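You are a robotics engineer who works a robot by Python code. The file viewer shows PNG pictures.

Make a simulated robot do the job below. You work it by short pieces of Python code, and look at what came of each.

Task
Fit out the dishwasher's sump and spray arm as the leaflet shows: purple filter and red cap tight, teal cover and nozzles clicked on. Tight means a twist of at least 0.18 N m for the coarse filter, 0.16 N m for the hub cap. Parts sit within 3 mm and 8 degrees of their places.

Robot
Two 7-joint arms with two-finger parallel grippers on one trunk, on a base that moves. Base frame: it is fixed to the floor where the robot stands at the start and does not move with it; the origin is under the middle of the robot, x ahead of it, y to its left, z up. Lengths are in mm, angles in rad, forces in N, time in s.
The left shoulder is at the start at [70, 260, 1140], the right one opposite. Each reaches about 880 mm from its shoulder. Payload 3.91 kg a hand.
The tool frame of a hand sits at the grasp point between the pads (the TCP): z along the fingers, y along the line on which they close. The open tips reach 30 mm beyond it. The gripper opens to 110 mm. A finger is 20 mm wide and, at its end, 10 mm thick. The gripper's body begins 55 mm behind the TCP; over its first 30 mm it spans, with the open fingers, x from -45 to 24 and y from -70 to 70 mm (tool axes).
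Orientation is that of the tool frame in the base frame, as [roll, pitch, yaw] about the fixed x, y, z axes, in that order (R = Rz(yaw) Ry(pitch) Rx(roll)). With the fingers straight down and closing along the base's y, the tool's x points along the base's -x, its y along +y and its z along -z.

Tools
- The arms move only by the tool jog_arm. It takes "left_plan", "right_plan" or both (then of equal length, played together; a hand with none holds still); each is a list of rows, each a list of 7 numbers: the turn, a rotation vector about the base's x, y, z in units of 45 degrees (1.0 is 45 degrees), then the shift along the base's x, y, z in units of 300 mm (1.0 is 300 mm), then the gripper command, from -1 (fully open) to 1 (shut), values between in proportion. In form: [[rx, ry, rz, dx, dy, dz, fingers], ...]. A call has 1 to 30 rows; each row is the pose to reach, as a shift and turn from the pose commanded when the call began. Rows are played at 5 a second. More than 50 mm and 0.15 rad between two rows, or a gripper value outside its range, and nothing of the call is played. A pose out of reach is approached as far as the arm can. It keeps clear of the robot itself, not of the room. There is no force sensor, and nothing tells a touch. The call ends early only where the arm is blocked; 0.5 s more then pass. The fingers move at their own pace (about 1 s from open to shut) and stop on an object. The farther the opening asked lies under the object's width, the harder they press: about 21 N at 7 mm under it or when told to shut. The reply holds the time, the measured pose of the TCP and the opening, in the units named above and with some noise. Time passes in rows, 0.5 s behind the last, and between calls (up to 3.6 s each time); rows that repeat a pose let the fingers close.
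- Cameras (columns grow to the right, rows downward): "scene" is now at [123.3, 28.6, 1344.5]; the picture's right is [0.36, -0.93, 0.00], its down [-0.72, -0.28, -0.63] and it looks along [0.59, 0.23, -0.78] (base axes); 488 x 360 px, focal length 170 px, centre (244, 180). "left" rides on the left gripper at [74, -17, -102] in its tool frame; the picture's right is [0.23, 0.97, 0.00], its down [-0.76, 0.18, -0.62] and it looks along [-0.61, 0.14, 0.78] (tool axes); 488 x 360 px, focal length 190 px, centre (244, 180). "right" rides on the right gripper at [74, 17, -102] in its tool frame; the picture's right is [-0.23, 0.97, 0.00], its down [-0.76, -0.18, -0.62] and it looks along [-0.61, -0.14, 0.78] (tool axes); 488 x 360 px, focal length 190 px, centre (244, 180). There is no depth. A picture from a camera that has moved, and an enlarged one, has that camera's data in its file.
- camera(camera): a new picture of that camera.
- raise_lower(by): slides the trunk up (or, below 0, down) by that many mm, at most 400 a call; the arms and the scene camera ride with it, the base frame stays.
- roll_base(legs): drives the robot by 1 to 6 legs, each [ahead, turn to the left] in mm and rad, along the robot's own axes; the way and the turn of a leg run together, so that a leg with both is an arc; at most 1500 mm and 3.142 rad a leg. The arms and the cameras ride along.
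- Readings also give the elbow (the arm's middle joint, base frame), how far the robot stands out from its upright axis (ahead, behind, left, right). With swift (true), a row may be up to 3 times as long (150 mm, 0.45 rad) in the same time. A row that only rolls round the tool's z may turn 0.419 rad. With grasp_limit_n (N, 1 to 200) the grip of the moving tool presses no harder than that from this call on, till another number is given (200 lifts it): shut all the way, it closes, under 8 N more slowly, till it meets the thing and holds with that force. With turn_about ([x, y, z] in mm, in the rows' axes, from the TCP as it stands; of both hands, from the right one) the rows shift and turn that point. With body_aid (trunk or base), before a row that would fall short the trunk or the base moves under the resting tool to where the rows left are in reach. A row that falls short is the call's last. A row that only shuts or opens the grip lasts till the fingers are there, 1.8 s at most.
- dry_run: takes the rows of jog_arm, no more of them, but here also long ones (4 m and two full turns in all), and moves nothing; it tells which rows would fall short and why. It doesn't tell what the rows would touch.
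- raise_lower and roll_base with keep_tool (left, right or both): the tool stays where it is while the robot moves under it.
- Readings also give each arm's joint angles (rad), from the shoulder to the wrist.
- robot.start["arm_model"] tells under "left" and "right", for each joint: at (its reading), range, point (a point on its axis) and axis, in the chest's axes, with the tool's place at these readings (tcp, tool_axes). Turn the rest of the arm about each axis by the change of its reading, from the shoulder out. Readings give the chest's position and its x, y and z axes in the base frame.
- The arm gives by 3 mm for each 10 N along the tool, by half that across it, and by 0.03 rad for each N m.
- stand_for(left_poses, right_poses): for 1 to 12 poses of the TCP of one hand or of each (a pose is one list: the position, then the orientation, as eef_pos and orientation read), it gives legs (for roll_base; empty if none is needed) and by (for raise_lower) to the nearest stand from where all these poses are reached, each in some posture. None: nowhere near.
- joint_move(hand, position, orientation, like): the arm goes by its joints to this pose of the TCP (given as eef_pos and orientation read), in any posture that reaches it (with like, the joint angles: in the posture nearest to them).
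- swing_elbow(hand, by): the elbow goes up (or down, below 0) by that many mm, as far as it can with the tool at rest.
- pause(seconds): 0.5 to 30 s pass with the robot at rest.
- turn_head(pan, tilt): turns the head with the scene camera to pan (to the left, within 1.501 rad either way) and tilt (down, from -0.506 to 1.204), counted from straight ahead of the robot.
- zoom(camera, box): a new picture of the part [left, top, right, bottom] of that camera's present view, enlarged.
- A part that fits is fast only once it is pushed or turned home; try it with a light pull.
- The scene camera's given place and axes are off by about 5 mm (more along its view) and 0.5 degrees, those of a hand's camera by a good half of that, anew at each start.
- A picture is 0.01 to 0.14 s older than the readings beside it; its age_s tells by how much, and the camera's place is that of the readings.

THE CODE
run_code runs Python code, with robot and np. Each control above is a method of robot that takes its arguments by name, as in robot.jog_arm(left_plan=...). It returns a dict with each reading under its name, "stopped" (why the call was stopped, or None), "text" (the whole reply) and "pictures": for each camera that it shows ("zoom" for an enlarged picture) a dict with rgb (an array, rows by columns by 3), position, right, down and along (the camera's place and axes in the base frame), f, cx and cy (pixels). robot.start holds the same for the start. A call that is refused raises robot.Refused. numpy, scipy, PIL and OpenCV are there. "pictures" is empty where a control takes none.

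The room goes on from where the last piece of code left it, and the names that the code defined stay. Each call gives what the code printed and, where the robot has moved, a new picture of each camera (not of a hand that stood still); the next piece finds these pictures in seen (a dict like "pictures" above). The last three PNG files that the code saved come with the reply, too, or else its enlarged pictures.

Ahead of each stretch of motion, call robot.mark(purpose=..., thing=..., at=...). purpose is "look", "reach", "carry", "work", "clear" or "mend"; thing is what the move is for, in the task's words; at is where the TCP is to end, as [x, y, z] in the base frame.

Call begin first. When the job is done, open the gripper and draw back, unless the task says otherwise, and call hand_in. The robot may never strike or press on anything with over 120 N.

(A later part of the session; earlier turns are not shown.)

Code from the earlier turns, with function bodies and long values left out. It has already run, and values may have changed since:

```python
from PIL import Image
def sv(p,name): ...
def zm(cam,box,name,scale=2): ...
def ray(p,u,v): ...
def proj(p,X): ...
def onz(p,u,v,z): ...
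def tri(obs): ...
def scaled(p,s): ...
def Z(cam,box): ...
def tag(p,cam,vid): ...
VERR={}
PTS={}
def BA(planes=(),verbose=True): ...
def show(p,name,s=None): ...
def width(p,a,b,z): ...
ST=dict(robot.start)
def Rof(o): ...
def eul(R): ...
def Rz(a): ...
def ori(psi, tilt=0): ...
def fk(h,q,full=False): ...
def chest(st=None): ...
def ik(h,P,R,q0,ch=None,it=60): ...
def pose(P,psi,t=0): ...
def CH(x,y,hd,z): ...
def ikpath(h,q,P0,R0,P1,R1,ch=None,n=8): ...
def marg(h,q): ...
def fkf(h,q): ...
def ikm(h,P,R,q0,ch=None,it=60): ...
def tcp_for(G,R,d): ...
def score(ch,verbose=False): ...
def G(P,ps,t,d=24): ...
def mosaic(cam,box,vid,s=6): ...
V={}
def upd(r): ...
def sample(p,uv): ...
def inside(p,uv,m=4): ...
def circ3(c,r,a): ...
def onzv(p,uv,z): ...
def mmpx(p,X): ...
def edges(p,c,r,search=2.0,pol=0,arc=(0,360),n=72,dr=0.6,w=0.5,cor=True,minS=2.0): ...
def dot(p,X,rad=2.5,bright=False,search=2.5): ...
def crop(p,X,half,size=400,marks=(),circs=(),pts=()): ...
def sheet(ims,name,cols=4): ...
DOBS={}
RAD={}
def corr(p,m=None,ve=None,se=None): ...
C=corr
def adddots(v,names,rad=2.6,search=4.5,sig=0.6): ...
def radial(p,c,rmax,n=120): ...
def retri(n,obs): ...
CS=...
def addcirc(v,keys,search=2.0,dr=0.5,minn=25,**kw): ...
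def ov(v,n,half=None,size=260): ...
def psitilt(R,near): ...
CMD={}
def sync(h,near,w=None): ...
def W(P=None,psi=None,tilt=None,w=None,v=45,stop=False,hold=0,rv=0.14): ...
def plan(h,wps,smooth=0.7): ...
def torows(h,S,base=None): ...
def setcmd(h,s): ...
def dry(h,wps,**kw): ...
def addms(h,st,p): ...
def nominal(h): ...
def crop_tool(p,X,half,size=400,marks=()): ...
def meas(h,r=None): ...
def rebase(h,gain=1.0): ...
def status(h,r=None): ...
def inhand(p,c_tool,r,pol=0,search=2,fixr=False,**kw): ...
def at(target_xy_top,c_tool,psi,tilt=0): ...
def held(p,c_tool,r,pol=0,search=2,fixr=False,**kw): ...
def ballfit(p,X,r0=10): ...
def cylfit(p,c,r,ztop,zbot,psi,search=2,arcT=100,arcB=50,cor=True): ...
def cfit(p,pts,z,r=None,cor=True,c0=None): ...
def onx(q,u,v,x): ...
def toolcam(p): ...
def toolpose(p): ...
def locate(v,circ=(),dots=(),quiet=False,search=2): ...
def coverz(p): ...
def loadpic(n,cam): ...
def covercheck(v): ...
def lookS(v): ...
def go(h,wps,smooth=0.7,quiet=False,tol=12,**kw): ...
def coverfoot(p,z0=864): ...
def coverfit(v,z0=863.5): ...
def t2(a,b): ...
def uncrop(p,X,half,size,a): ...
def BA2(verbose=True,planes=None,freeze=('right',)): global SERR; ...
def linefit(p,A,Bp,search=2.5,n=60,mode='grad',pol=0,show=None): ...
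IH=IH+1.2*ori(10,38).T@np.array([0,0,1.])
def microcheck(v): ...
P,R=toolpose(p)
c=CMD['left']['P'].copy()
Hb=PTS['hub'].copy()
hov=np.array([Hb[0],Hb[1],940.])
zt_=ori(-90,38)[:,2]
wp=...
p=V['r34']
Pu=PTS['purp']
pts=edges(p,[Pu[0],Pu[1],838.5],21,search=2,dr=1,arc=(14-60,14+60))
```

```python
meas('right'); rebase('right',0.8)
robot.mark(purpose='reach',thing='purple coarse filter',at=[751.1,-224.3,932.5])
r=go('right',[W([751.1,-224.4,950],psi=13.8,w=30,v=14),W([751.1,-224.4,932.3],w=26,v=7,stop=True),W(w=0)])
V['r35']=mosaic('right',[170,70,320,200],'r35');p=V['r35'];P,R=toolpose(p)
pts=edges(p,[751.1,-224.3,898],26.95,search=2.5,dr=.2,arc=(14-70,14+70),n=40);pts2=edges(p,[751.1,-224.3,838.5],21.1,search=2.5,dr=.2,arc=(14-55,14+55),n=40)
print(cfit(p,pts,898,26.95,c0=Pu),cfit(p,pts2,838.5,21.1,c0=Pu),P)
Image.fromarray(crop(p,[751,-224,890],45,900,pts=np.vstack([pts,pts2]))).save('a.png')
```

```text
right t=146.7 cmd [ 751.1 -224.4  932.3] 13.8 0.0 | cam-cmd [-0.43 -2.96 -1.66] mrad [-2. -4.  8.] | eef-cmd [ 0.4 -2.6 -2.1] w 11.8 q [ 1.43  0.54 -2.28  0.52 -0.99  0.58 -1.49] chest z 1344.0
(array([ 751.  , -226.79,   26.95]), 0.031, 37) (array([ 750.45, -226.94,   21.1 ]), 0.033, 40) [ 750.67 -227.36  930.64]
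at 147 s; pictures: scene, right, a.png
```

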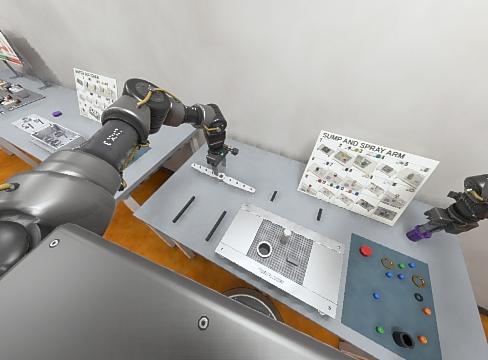

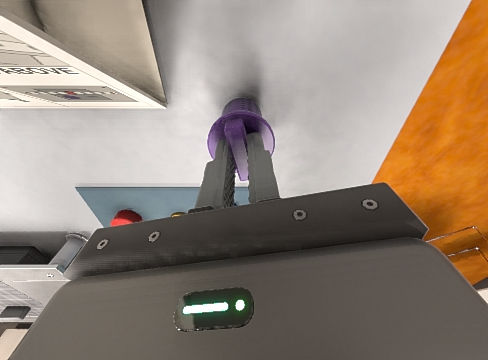

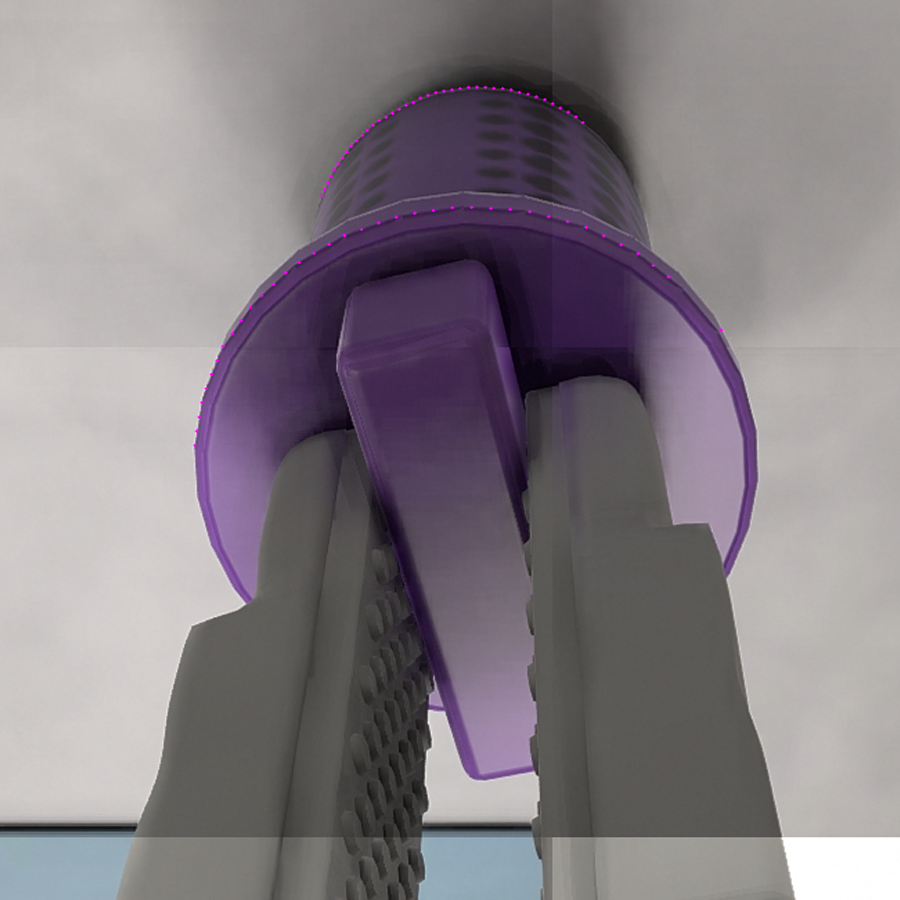

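```python
IH=np.array([0.15,-0.45,92.1]); rebase('right'); Mt=np.array([392.9,292.3,914.5])
c=CMD['right']['P'].copy(); hov=at(Mt+[0,0,16],IH,197)
wp=[W(c+[-3,0,45],v=22),W([620,20,1075],psi=90),W([470,230,1108],psi=165),W(hov+[3,-3,65],psi=193,v=35),W(hov,psi=197,v=22,hold=1)]
if dry('right',wp):
    robot.mark(purpose='carry',thing='purple coarse filter',at=[392.9,292.3,952])
    r=go('right',wp)
    V['r36']=mosaic('right',[130,20,370,200],'r36');Image.fromarray(V['r36']['rgb']).save('a.png')
    V['s8']=mosaic('scene',[235,205,325,295],'s8');Image.fromarray(V['s8']['rgb']).resize((1080,1080),Image.LANCZOS).save('b.png')
```

```text
31 rows: every row is in reach
right t=154.0 cmd [ 392.91  292.77 1022.6 ] 197.0 0.0 | cam-cmd [-1.13 -0.21  2.27] mrad [-4.  0. -6.] | eef-cmd [ 0.29 -0.27  0.9 ] w 11.8 q [ 1.77 -0.22 -1.99  2.03 -1.07 -0.02 -2.67] chest z 1345.5
at 154 s; pictures: scene, right, a.png, b.png
```

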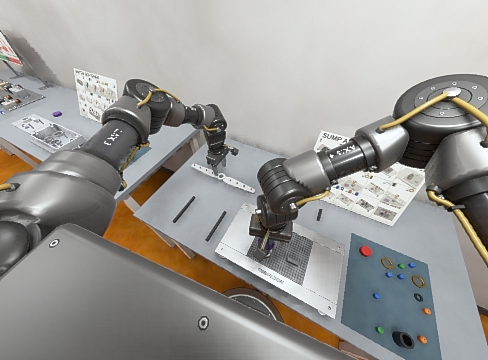

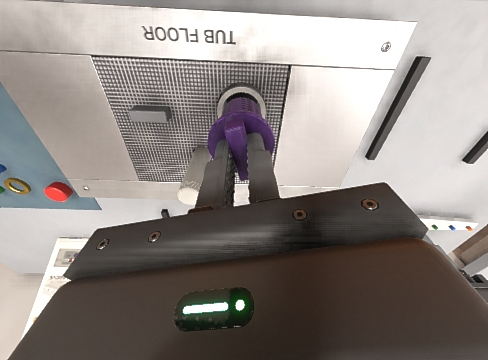

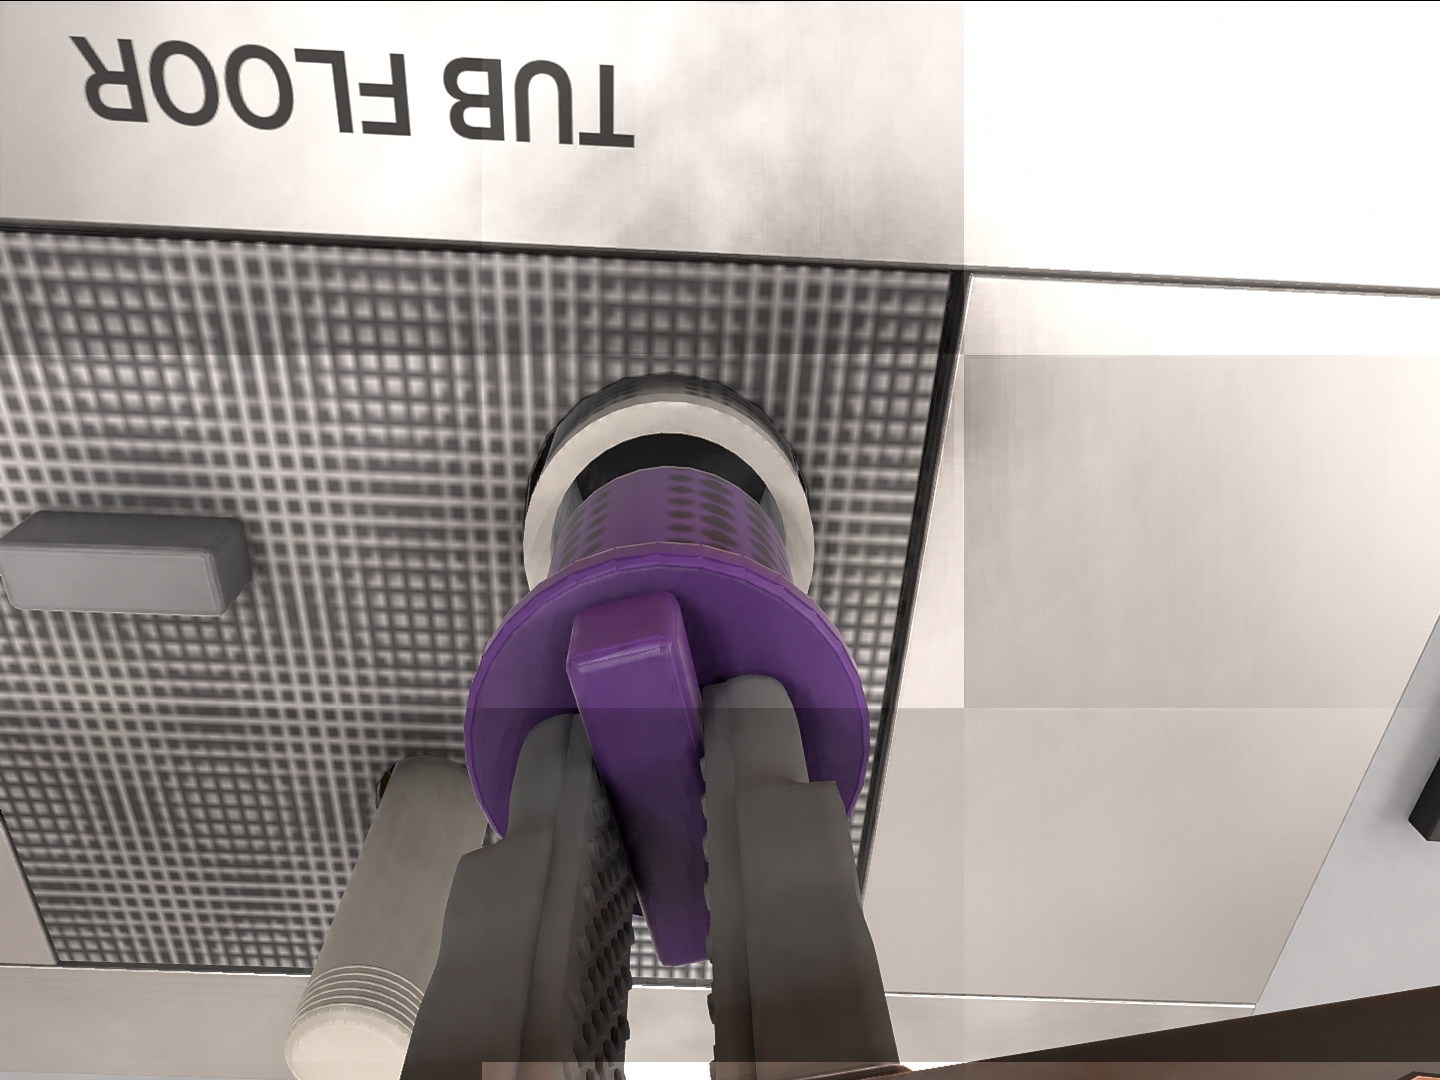

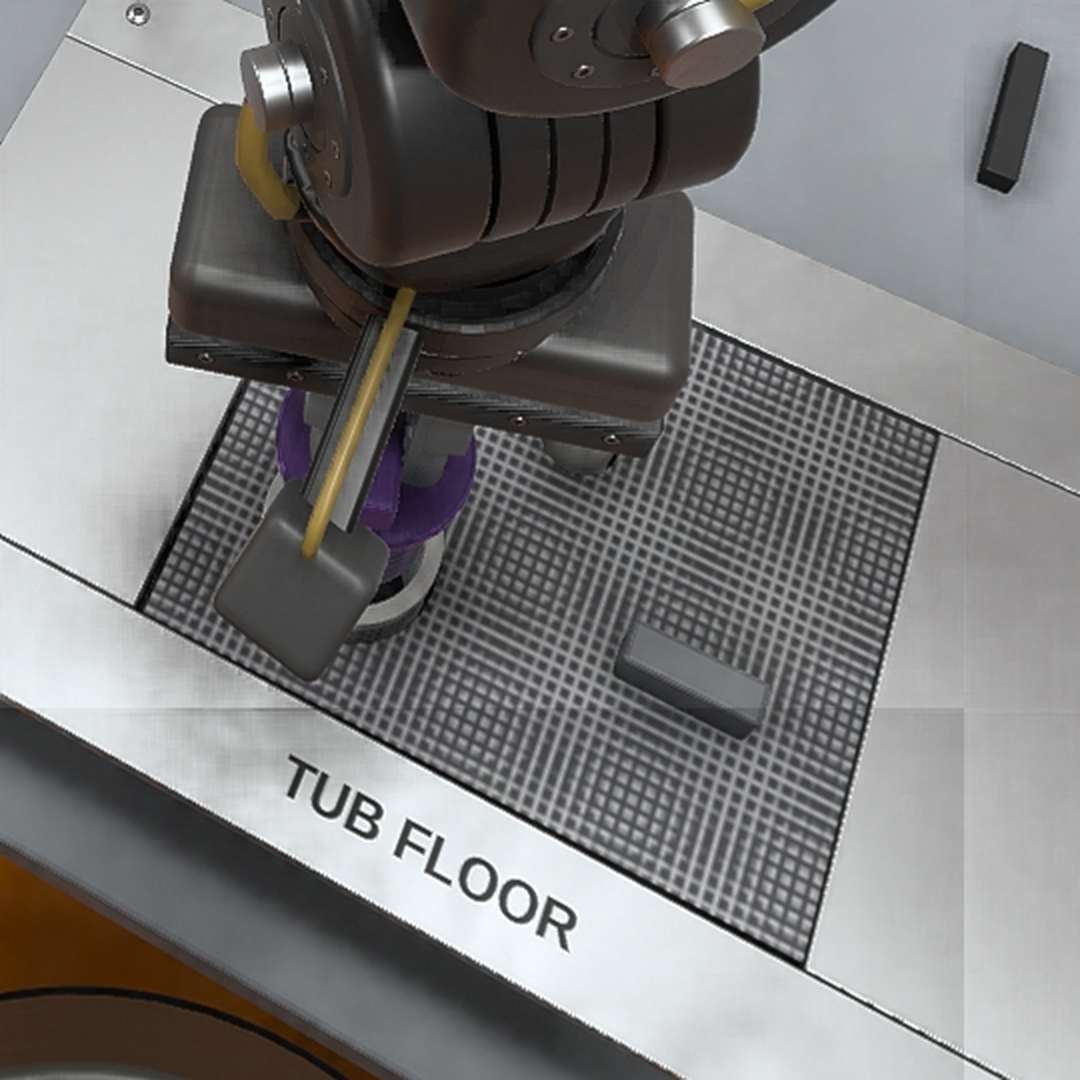

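```python
def purplecheck(v,ps=197,new=True):
    if new: V[v]=mosaic('right',[200,65,285,135],v)
    p=V[v];P,R=toolpose(p);f=P+R@IH
    a=edges(p,f,21.1,search=1.5,dr=.1,arc=(ps-50,ps+50),n=40);fa=cfit(p,a,f[2],21.1,c0=f)
    b=edges(p,Mt,27.05,search=2,dr=.1,pol=1,arc=(ps-75,ps+75),n=50);fb=cfit(p,b,Mt[2],27.05,c0=Mt)
    d=fb[0][:2]-fa[0][:2]; print('foot',fa,round(f[2],1),'rim',fb,'need',d)
    Image.fromarray(crop(p,Mt,35,800,pts=np.vstack([a,b]))).save('a.png'); return d,f[2]
d,z=purplecheck('r36',new=False)
c=CMD['right']['P'].copy()+np.r_[d*0.8,0]
r=go('right',[W(c+[0,0,-(z-Mt[2]-3.5)],v=5,hold=1)])
d,z=purplecheck('r37')
```

```text
foot (array([392.31, 291.53,  21.1 ]), 0.022, 39) 932.8 rim (array([392.77, 291.09,  27.05]), 0.027, 45) need [ 0.46 -0.45]
right t=155.4 cmd [ 393.28  292.42 1007.83] 197.0 0.0 | cam-cmd [-1.11  0.74  0.67] mrad [-5.  2. -6.] | eef-cmd [-0.38  1.18 -0.03] w 11.8 q [ 1.73 -0.23 -2.02  2.01 -1.07 -0.05 -2.69] chest z 1345.5
foot (array([390.53, 291.55,  21.1 ]), 0.051, 40) 916.4 rim (array([391.98, 291.78,  27.05]), 0.039, 47) need [1.44 0.23]
at 155 s; pictures: scene, right, a.png
```

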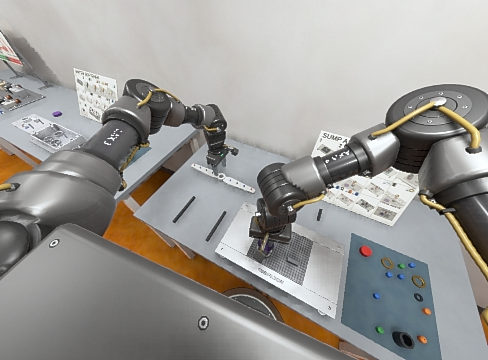

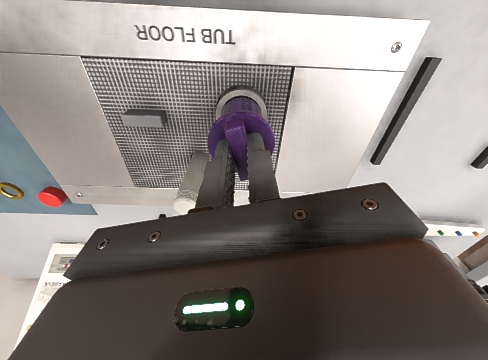

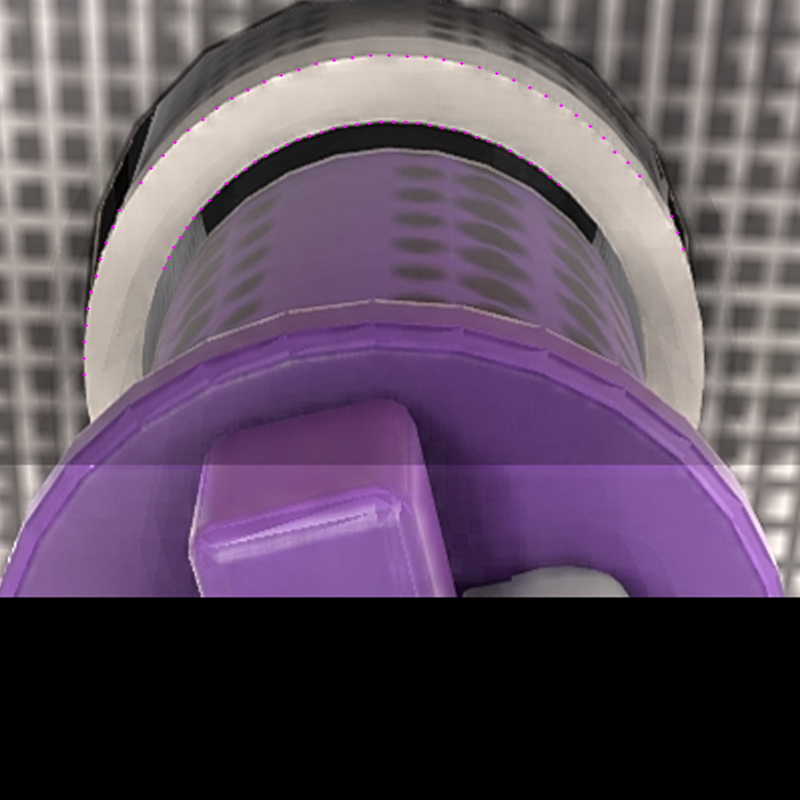

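```python
P,R=toolpose(V['r36']); IH=R.T@(np.array([392.31,291.53,(P+R@IH)[2]])-P); print(IH)
p=V['r37'];P,R=toolpose(p);f=P+R@IH; a=edges(p,f,21.1,search=.3,dr=.1,arc=(147,247),n=40);print(f,cfit(p,a,f[2],21.1,c0=f))
d=np.array([391.98,291.78])-f[:2];print(d)
c=CMD['right']['P'].copy()+np.r_[d,0]
r=go('right',[W(c+[0,0,-0.5],v=1.5),W(c+[0,0,-10],v=2.5)])
V['r38']=mosaic('right',[200,65,285,135],'r38');p=V['r38'];Image.fromarray(crop(p,Mt,35,800)).save('a.png');P,R=toolpose(p);print(P+R@IH)
```

```text
[-0.36 -0.76 92.1 ]
[392.51 292.1  916.4 ] (array([392.53, 292.14,  21.1 ]), 0.029, 40)
[-0.53 -0.32]
right t=156.9 cmd [392.75 292.09 997.83] 197.0 0.0 | cam-cmd [-1.53  2.23  0.88] mrad [-3.  1. -7.] | eef-cmd [-0.05  0.61  1.07] w 11.8 q [ 1.71 -0.23 -2.04  2.   -1.06 -0.07 -2.7 ] chest z 1345.5
[391.69 293.4  906.61]
at 157 s; pictures: scene, right, a.png
```

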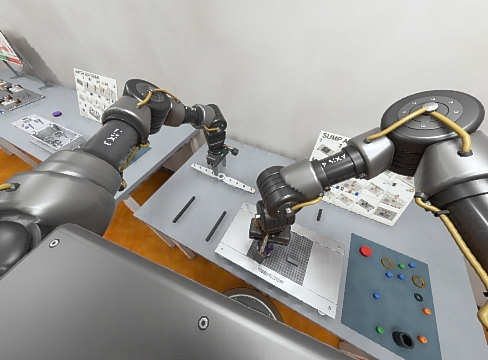

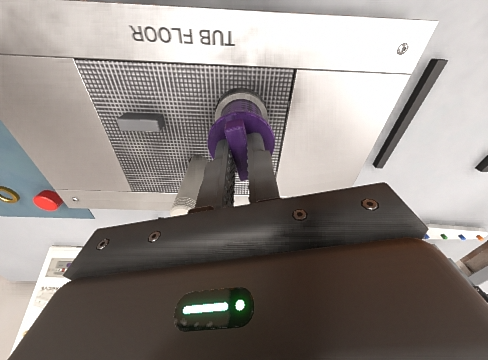

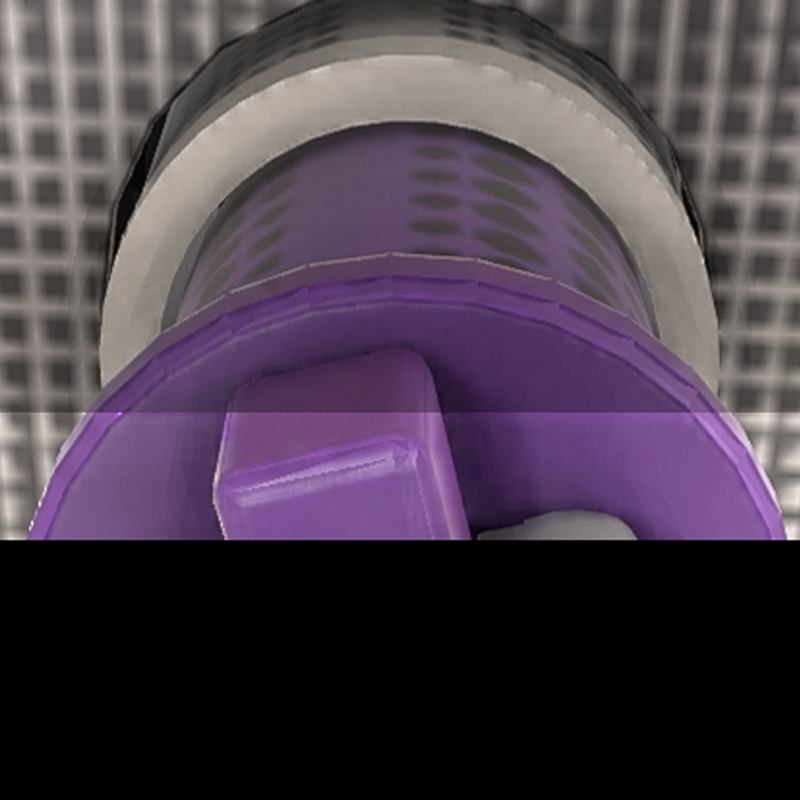

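```python
c=CMD['right']['P'].copy()+[0.3,-0.3,0]
r=go('right',[W([c[0],c[1],962],v=10),W([c[0],c[1],951.5],v=3,hold=1)])
def purplelook(v):
    V[v]=mosaic('right',[170,70,320,190],v);p=V[v];Image.fromarray(p['rgb']).save('a.png')
    P,R=toolpose(p);print('flange underside z',(P+R@IH)[2]+56.5,'load N',(0.5*(P[2]+ST['right_eef_pos'][2])-CMD['right']['P'][2]-.9)/.3)
purplelook('r39'); zm('scene',[245,230,285,265],'b.png')
```

```text
right t=159.0 cmd [393.05 291.79 951.5 ] 197.0 0.0 | cam-cmd [1.02 0.68 2.75] mrad [-1. -0. -9.] | eef-cmd [0.35 1.11 4.  ] w 11.8 q [ 1.61 -0.25 -2.12  1.92 -1.03 -0.14 -2.76] chest z 1345.7
flange underside z 918.6515482249157 load N 8.252372165731686
at 159 s; pictures: scene, right, a.png, b.png
```

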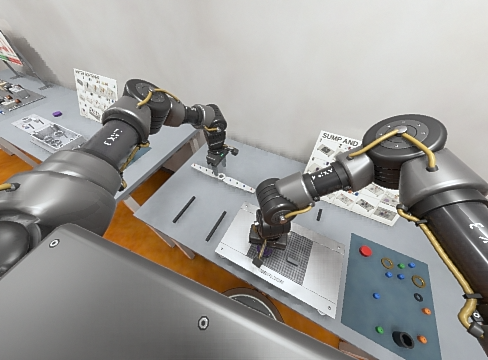

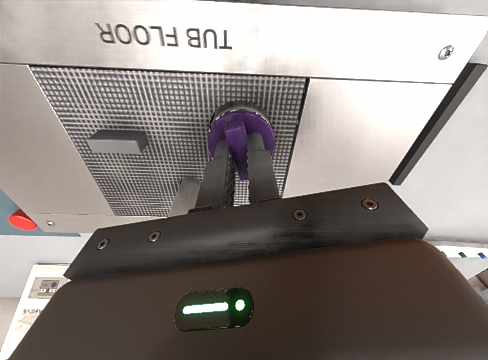

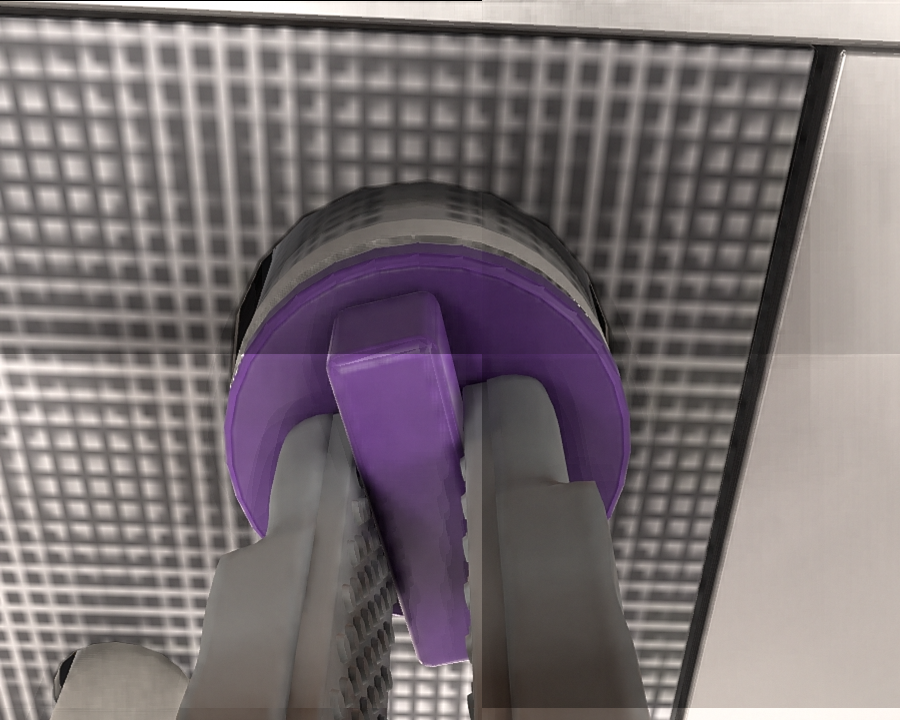

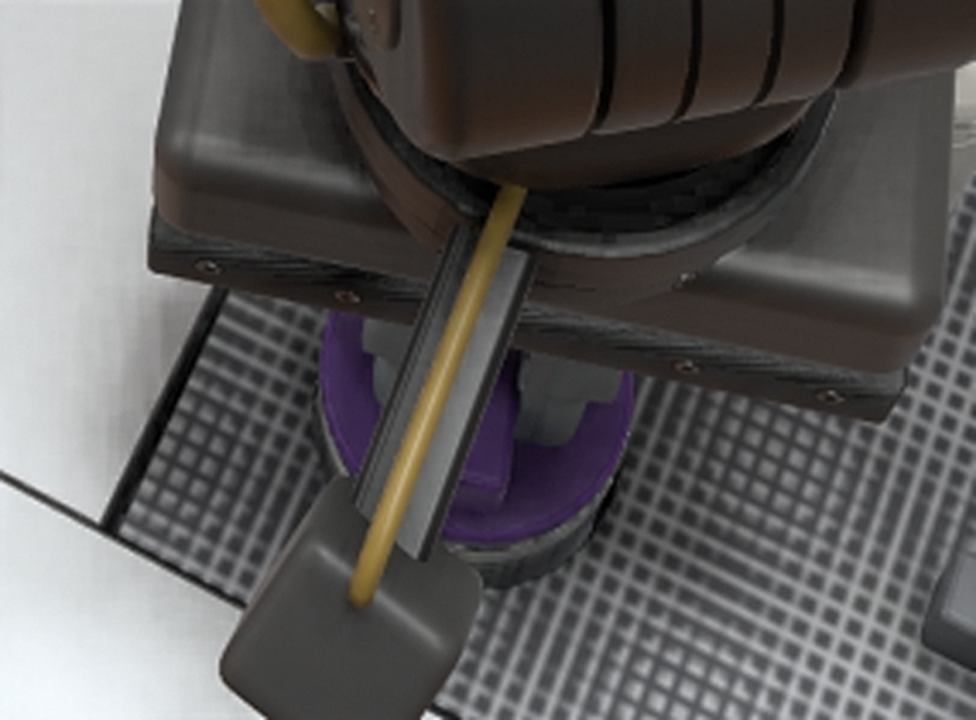

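```python
robot.mark(purpose='work',thing='purple coarse filter: screw in clockwise until tight',at=[393,292.3,950.5])
c=CMD['right']['P'].copy()
def turn(h,psi,z=None,rv=0.14,**kw):
    c=CMD[h]['P'].copy()
    if z is not None: c[2]=z
    return go(h,[W(c,psi=psi,rv=rv,v=3)],smooth=0.5,**kw)
r=turn('right',77,z=950.3,grasp_limit_n=16)
purplelook('r40'); zm('scene',[245,230,285,265],'b.png')
```

```text
right t=162.8 cmd [393.05 291.79 950.3 ] 77.0 0.0 | cam-cmd [0.72 0.98 2.13] mrad [-2. -2. -2.] | eef-cmd [0.15 0.21 1.8 ] w 11.8 q [ 1.48 -0.18 -1.96  1.9  -1.24 -0.2  -0.72] chest z 1342.7
flange underside z 916.8245502158906 load N 3.5427344327349606
at 163 s; pictures: scene, right, a.png, b.png
```

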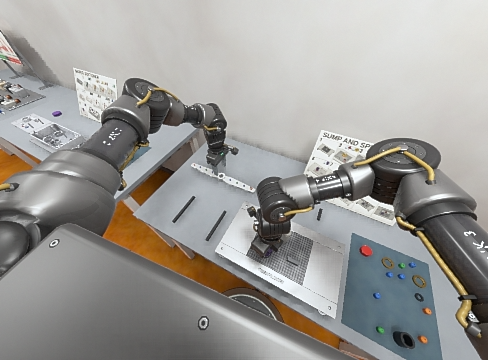

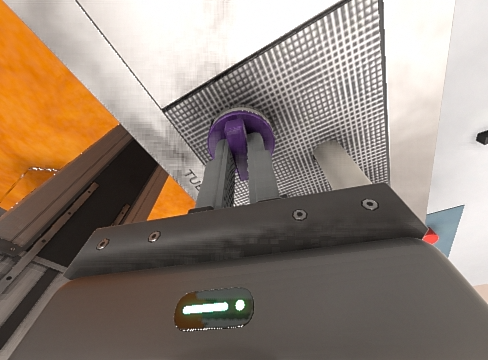

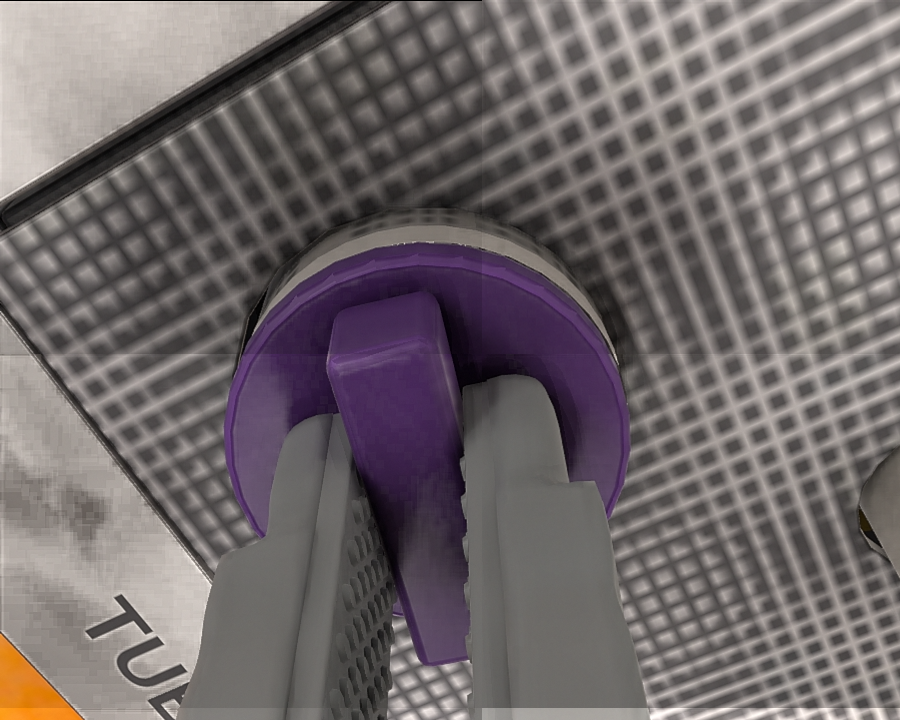

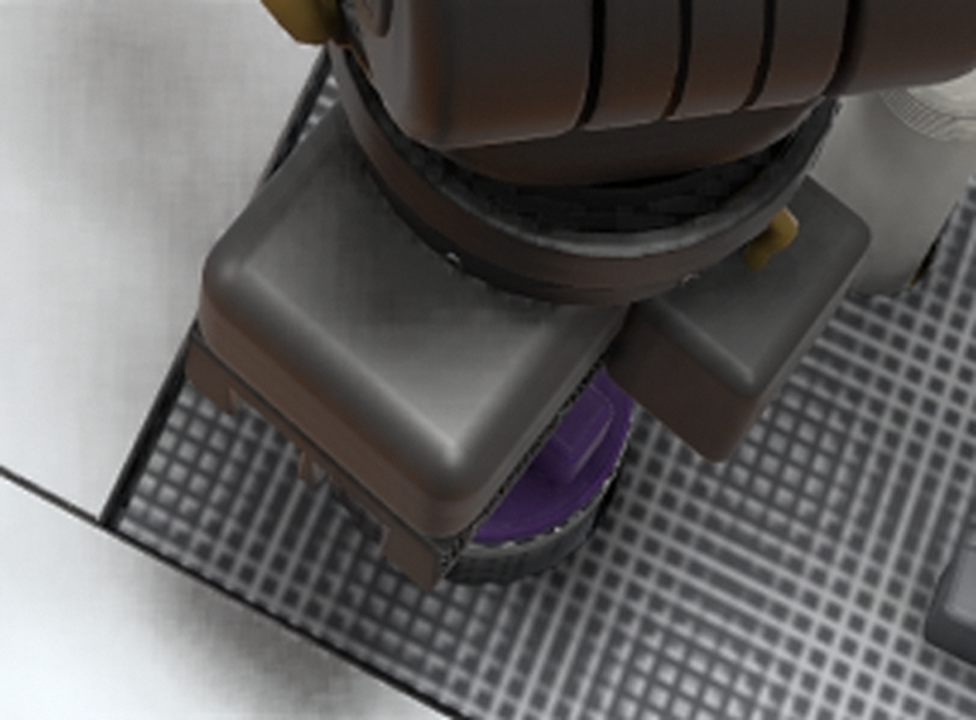

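```python
r=turn('right',-33,z=948.8)
purplelook('r41'); zm('scene',[245,230,285,265],'b.png')
```

```text
right t=166.1 cmd [393.05 291.79 948.8 ] -33.0 0.0 | cam-cmd [-3.18 -0.13  2.09] mrad [ 1. -1. 41.] | eef-cmd [-1.05  0.51  1.6 ] w 29.1 q [ 1.49 -0.19 -1.97  1.91 -1.23 -0.2   1.17] chest z 1340.6
flange underside z 915.2883534790537 load N 3.147116067710764
at 166 s; pictures: scene, right, a.png, b.png
```

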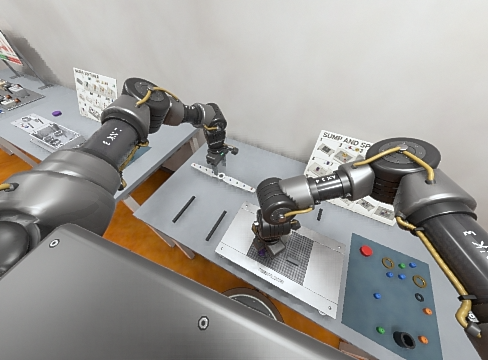

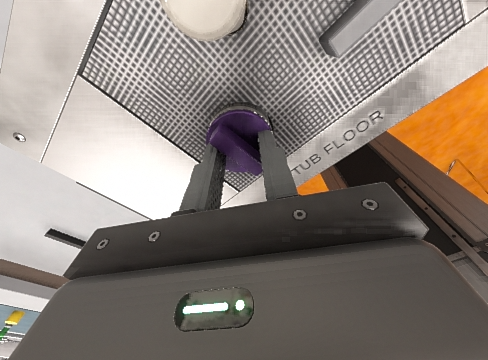

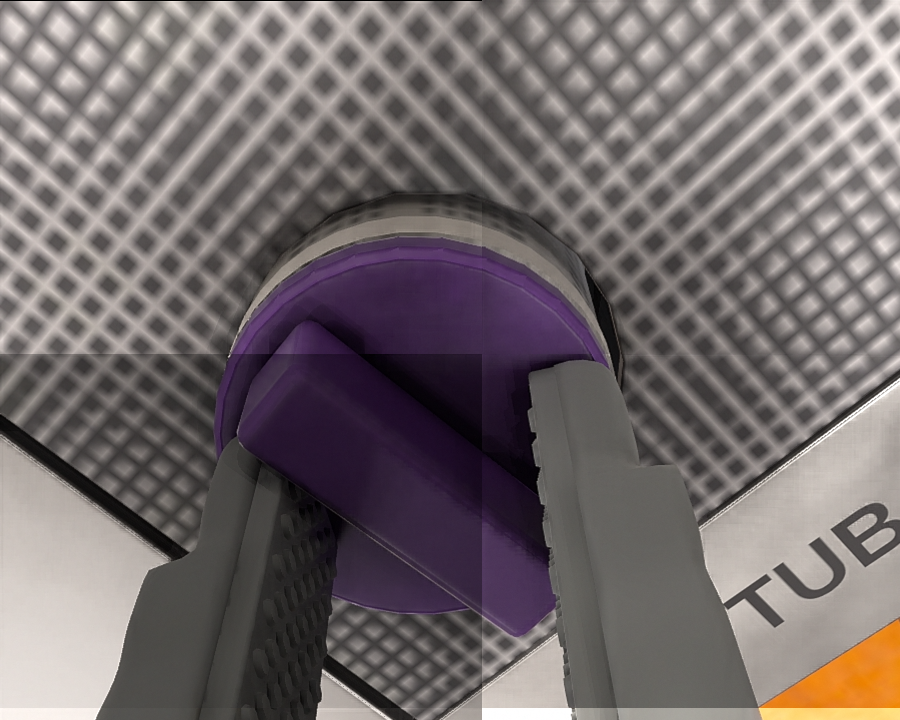

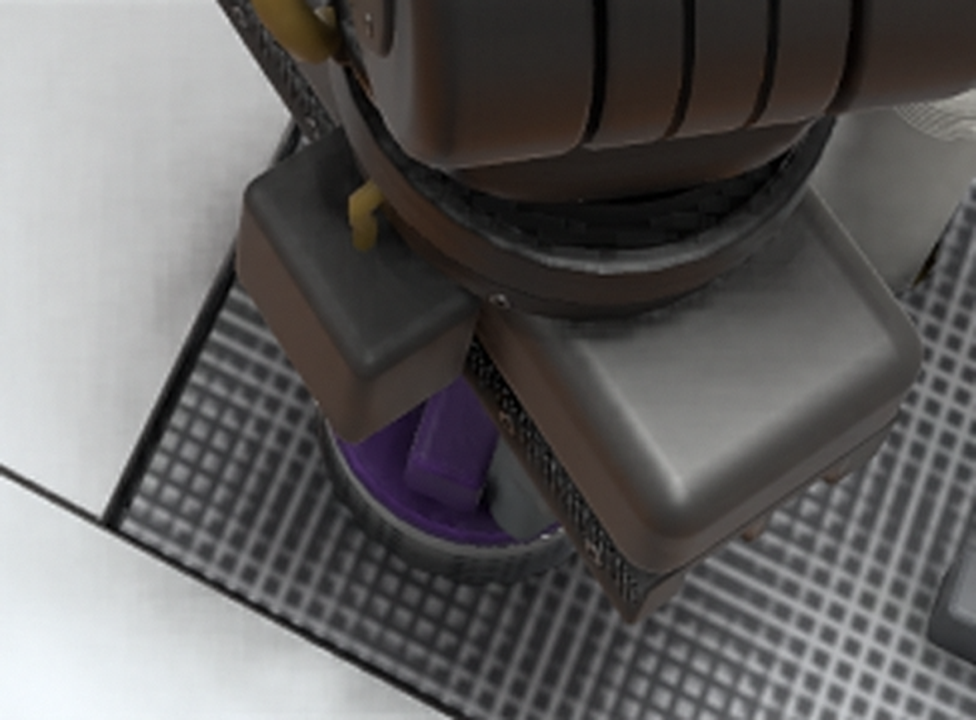

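```python
robot.mark(purpose='clear',thing='purple coarse filter',at=[393,292,1030])
c=CMD['right']['P'].copy()
r=go('right',[W(c+[0,0,1.5],w=44,v=5)],grasp_limit_n=200)
V['r42']=mosaic('right',[170,70,320,190],'r42');p=V['r42']
pts=edges(p,[Mt[0],Mt[1],918],26.95,search=2.5,dr=.1,arc=(147-60,147+60),n=40);x=cfit(p,pts,918,26.95,c0=Mt);print(x)
ax=x[0][:2]; d=np.array([np.cos(np.radians(-33)),np.sin(np.radians(-33))])*27
X=np.r_[ax+d,912]
d0=np.array([np.cos(np.radians(197)),np.sin(np.radians(197))])*27
sheet([crop(p,X,8,700,marks=[np.r_[ax+d,z] for z in (900.5,908.5,914.5,918)]),crop(p,np.r_[ax,920],40,700)],'a.png',2)
```

```text
right t=166.6 cmd [393.05 291.79 950.3 ] -33.0 0.0 | cam-cmd [-1.85 -1.27  0.61] mrad [0. 2. 4.] | eef-cmd [-2.05  0.21  1.4 ] w 43.9 q [ 1.48 -0.18 -1.97  1.91 -1.24 -0.2   1.2 ] chest z 1340.6
(array([392.32, 291.69,  26.95]), 0.065, 27)
at 167 s; pictures: scene, right, a.png
```

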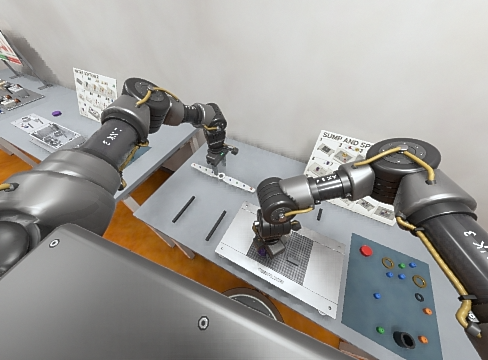

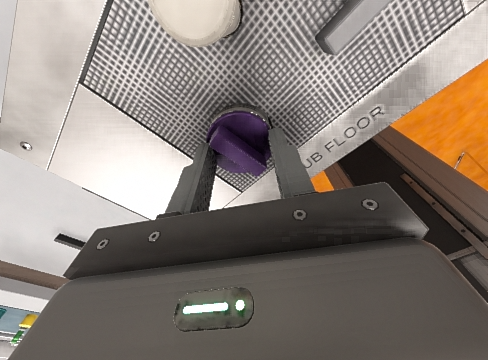

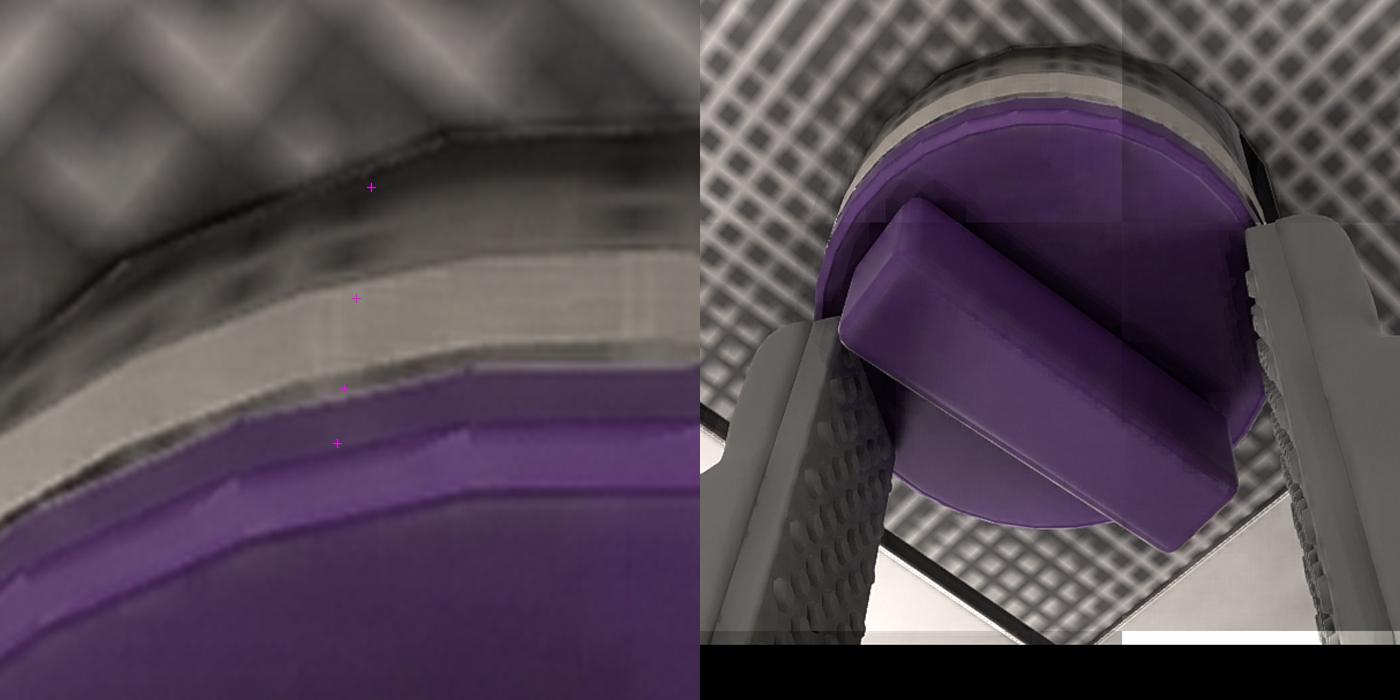

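```python
c=CMD['right']['P'].copy(); Bk=PTS['blk'].copy(); print(Bk)
hov=np.array([Bk[0],Bk[1],Bk[2]+31+14])
wp=[W(c+[0,0,30],v=20),W([400,270,1030],v=35),W([460,120,1035],w=52),W([410,-130,965]),W(hov+[0,0,15],v=30),W(hov,v=15,hold=1)]
if dry('right',wp):
    robot.mark(purpose='reach',thing='black spacer',at=[float(Bk[0]),float(Bk[1]),885])
    r=go('right',wp)
    V['r43']=mosaic('right',[200,100,281,185],'r43');p=V['r43'];P,R=toolpose(p)
    pts=edges(p,Bk,18,search=2.5,dr=.2);x=cfit(p,pts,Bk[2]);print(x,P)
    Image.fromarray(crop(p,Bk,30,700,pts=pts)).save('a.png')
    V['s9']=mosaic('scene',[235,205,325,295],'s9');Image.fromarray(V['s9']['rgb']).resize((1080,1080),Image.LANCZOS).save('b.png')
```

```text
[ 367.02 -170.28  874.38]
19 rows: every row is in reach
right t=170.5 cmd [ 367.02 -170.28  919.38] -33.0 0.0 | cam-cmd [-1.23  0.98  1.23] mrad [ 1.  5. -6.] | eef-cmd [-0.12 -0.22 -0.08] w 52.2 q [ 1.37  1.33 -2.15  2.33 -0.98 -0.54 -0.02] chest z 1342.0
(array([ 366.23, -170.51,   18.04]), 0.019, 71) [ 365.79 -169.31  920.61]
at 170 s; pictures: scene, right, a.png, b.png
```

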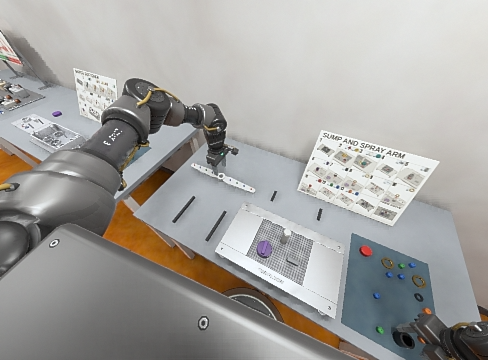

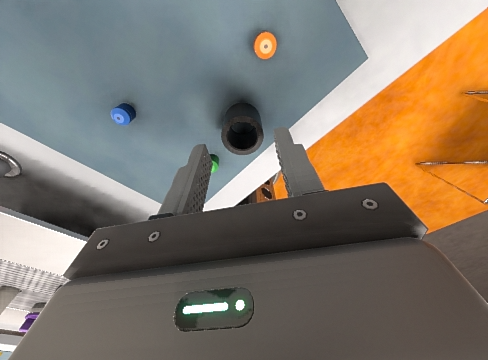

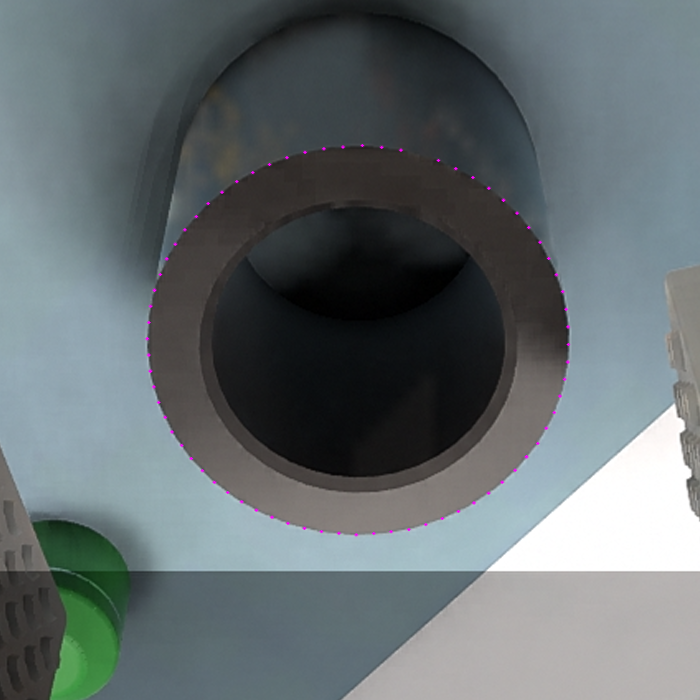

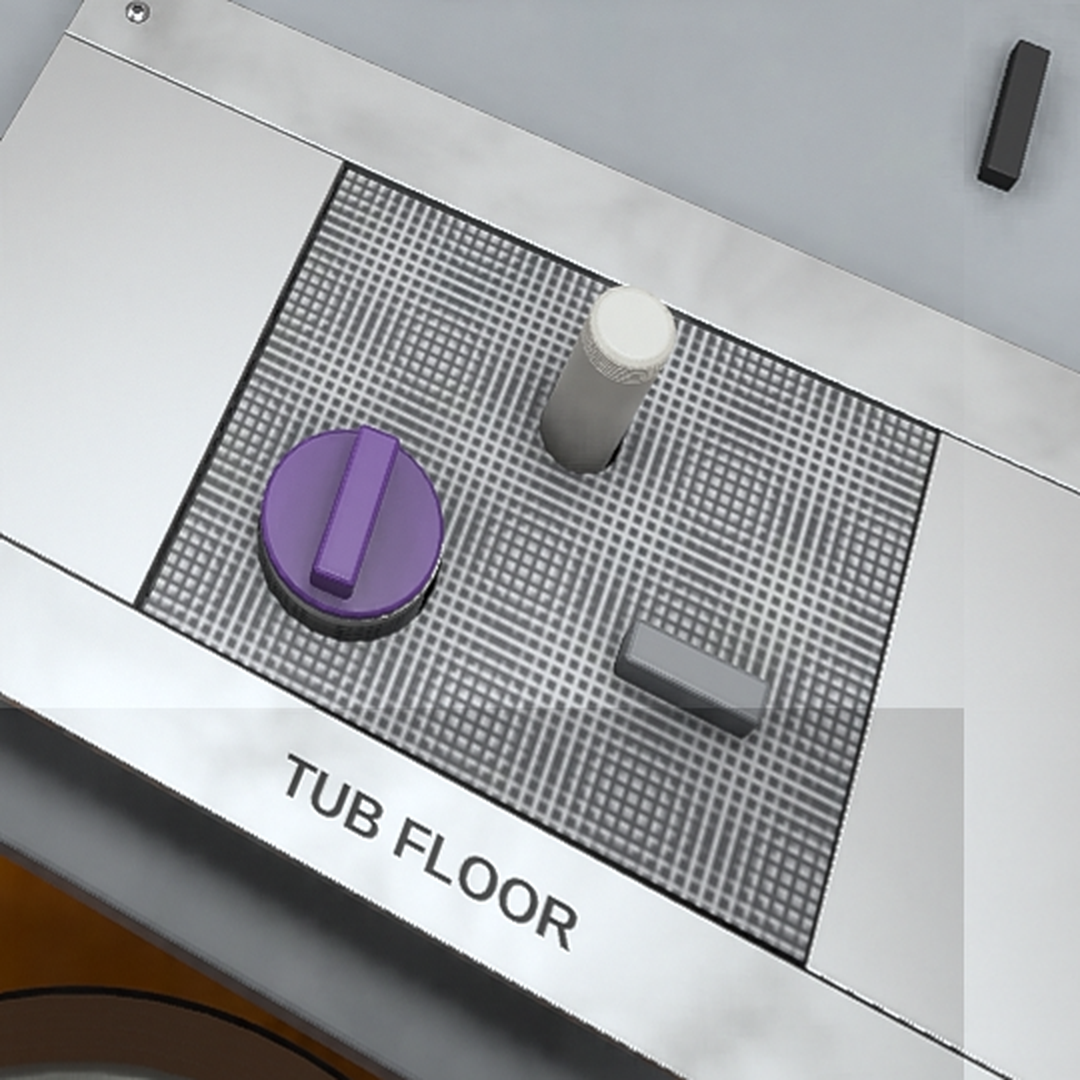

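```python
c=CMD['right']['P'].copy()+[0.2,-0.8,0]
r=go('right',[W([c[0],c[1],897],v=14),W([c[0],c[1],885],w=48,v=7,stop=True),W(w=0)])
V['r44']=mosaic('right',[200,120,281,190],'r44');p=V['r44'];P,R=toolpose(p)
def heldr(p,c_tool,r,pol=0,search=2.5,arc=(0,360),it=2):
    """held circle of known radius: height from its size"""
    P,R=toolpose(p);q=corr(p); c=P+R@np.array(c_tool,float)
    for _ in range(it):
        pts=edges(p,c,r,search=search,pol=pol,dr=.4,arc=arc); x,e,n=cfit(p,pts,c[2],c0=c)
        c=q['position']+(np.r_[x[:2],c[2]]-q['position'])*r/x[2]; search=.6
    ih=R.T@(c-P); print('held',ih,'world',c,'err',e,n); return ih
IH=heldr(p,R.T@(Bk-P),18.0); print('by height',R.T@(np.r_[cfit(p,edges(p,Bk,18,search=2.5),Bk[2])[0][:2],Bk[2]]-P))
Pi=np.array([458.3,242.0,984.4]); hov=at(Pi+[0,0,34+22],IH,-20)
wp=[W([c[0]+3,c[1],930],v=25),W([470,-60,1010]),W([480,170,1058],psi=-20),W(hov+[2,-8,8],v=30),W(hov,v=12,hold=1)]
if 32<ST['right_gripper_width']<37 and dry('right',wp):
    robot.mark(purpose='carry',thing='black spacer',at=[458.3,242,946])
    r=go('right',wp)
    V['r45']=mosaic('right',[200,80,281,190],'r45');Image.fromarray(V['r45']['rgb']).resize((972,1320),Image.LANCZOS).save('a.png')
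```

```text
right t=172.5 cmd [ 367.22 -171.08  885.  ] -33.0 0.0 | cam-cmd [ 0.67  2.21 -0.24] mrad [ 1.  2. -5.] | eef-cmd [ 2.28  1.78 -0.7 ] w 35.0 q [ 1.26  1.29 -2.16  2.23 -0.85 -0.57 -0.11] chest z 1342.0
held [-0.19 -0.59 11.36] world [ 368.03 -168.27  873.4 ] err 0.037 68
by height [ 0.44 -0.44 10.38]
17 rows: every row is in reach
right t=176.6 cmd [ 458.27  241.38 1051.76] -20.0 0.0 | cam-cmd [ 1.63 -0.61  0.08] mrad [-3.  2. -5.] | eef-cmd [ 1.43 -0.78 -1.76] w 34.9 q [ 1.75  0.03 -1.89  2.04 -1.21  0.02  0.89] chest z 1345.0
at 177 s; pictures: scene, right, a.png
```

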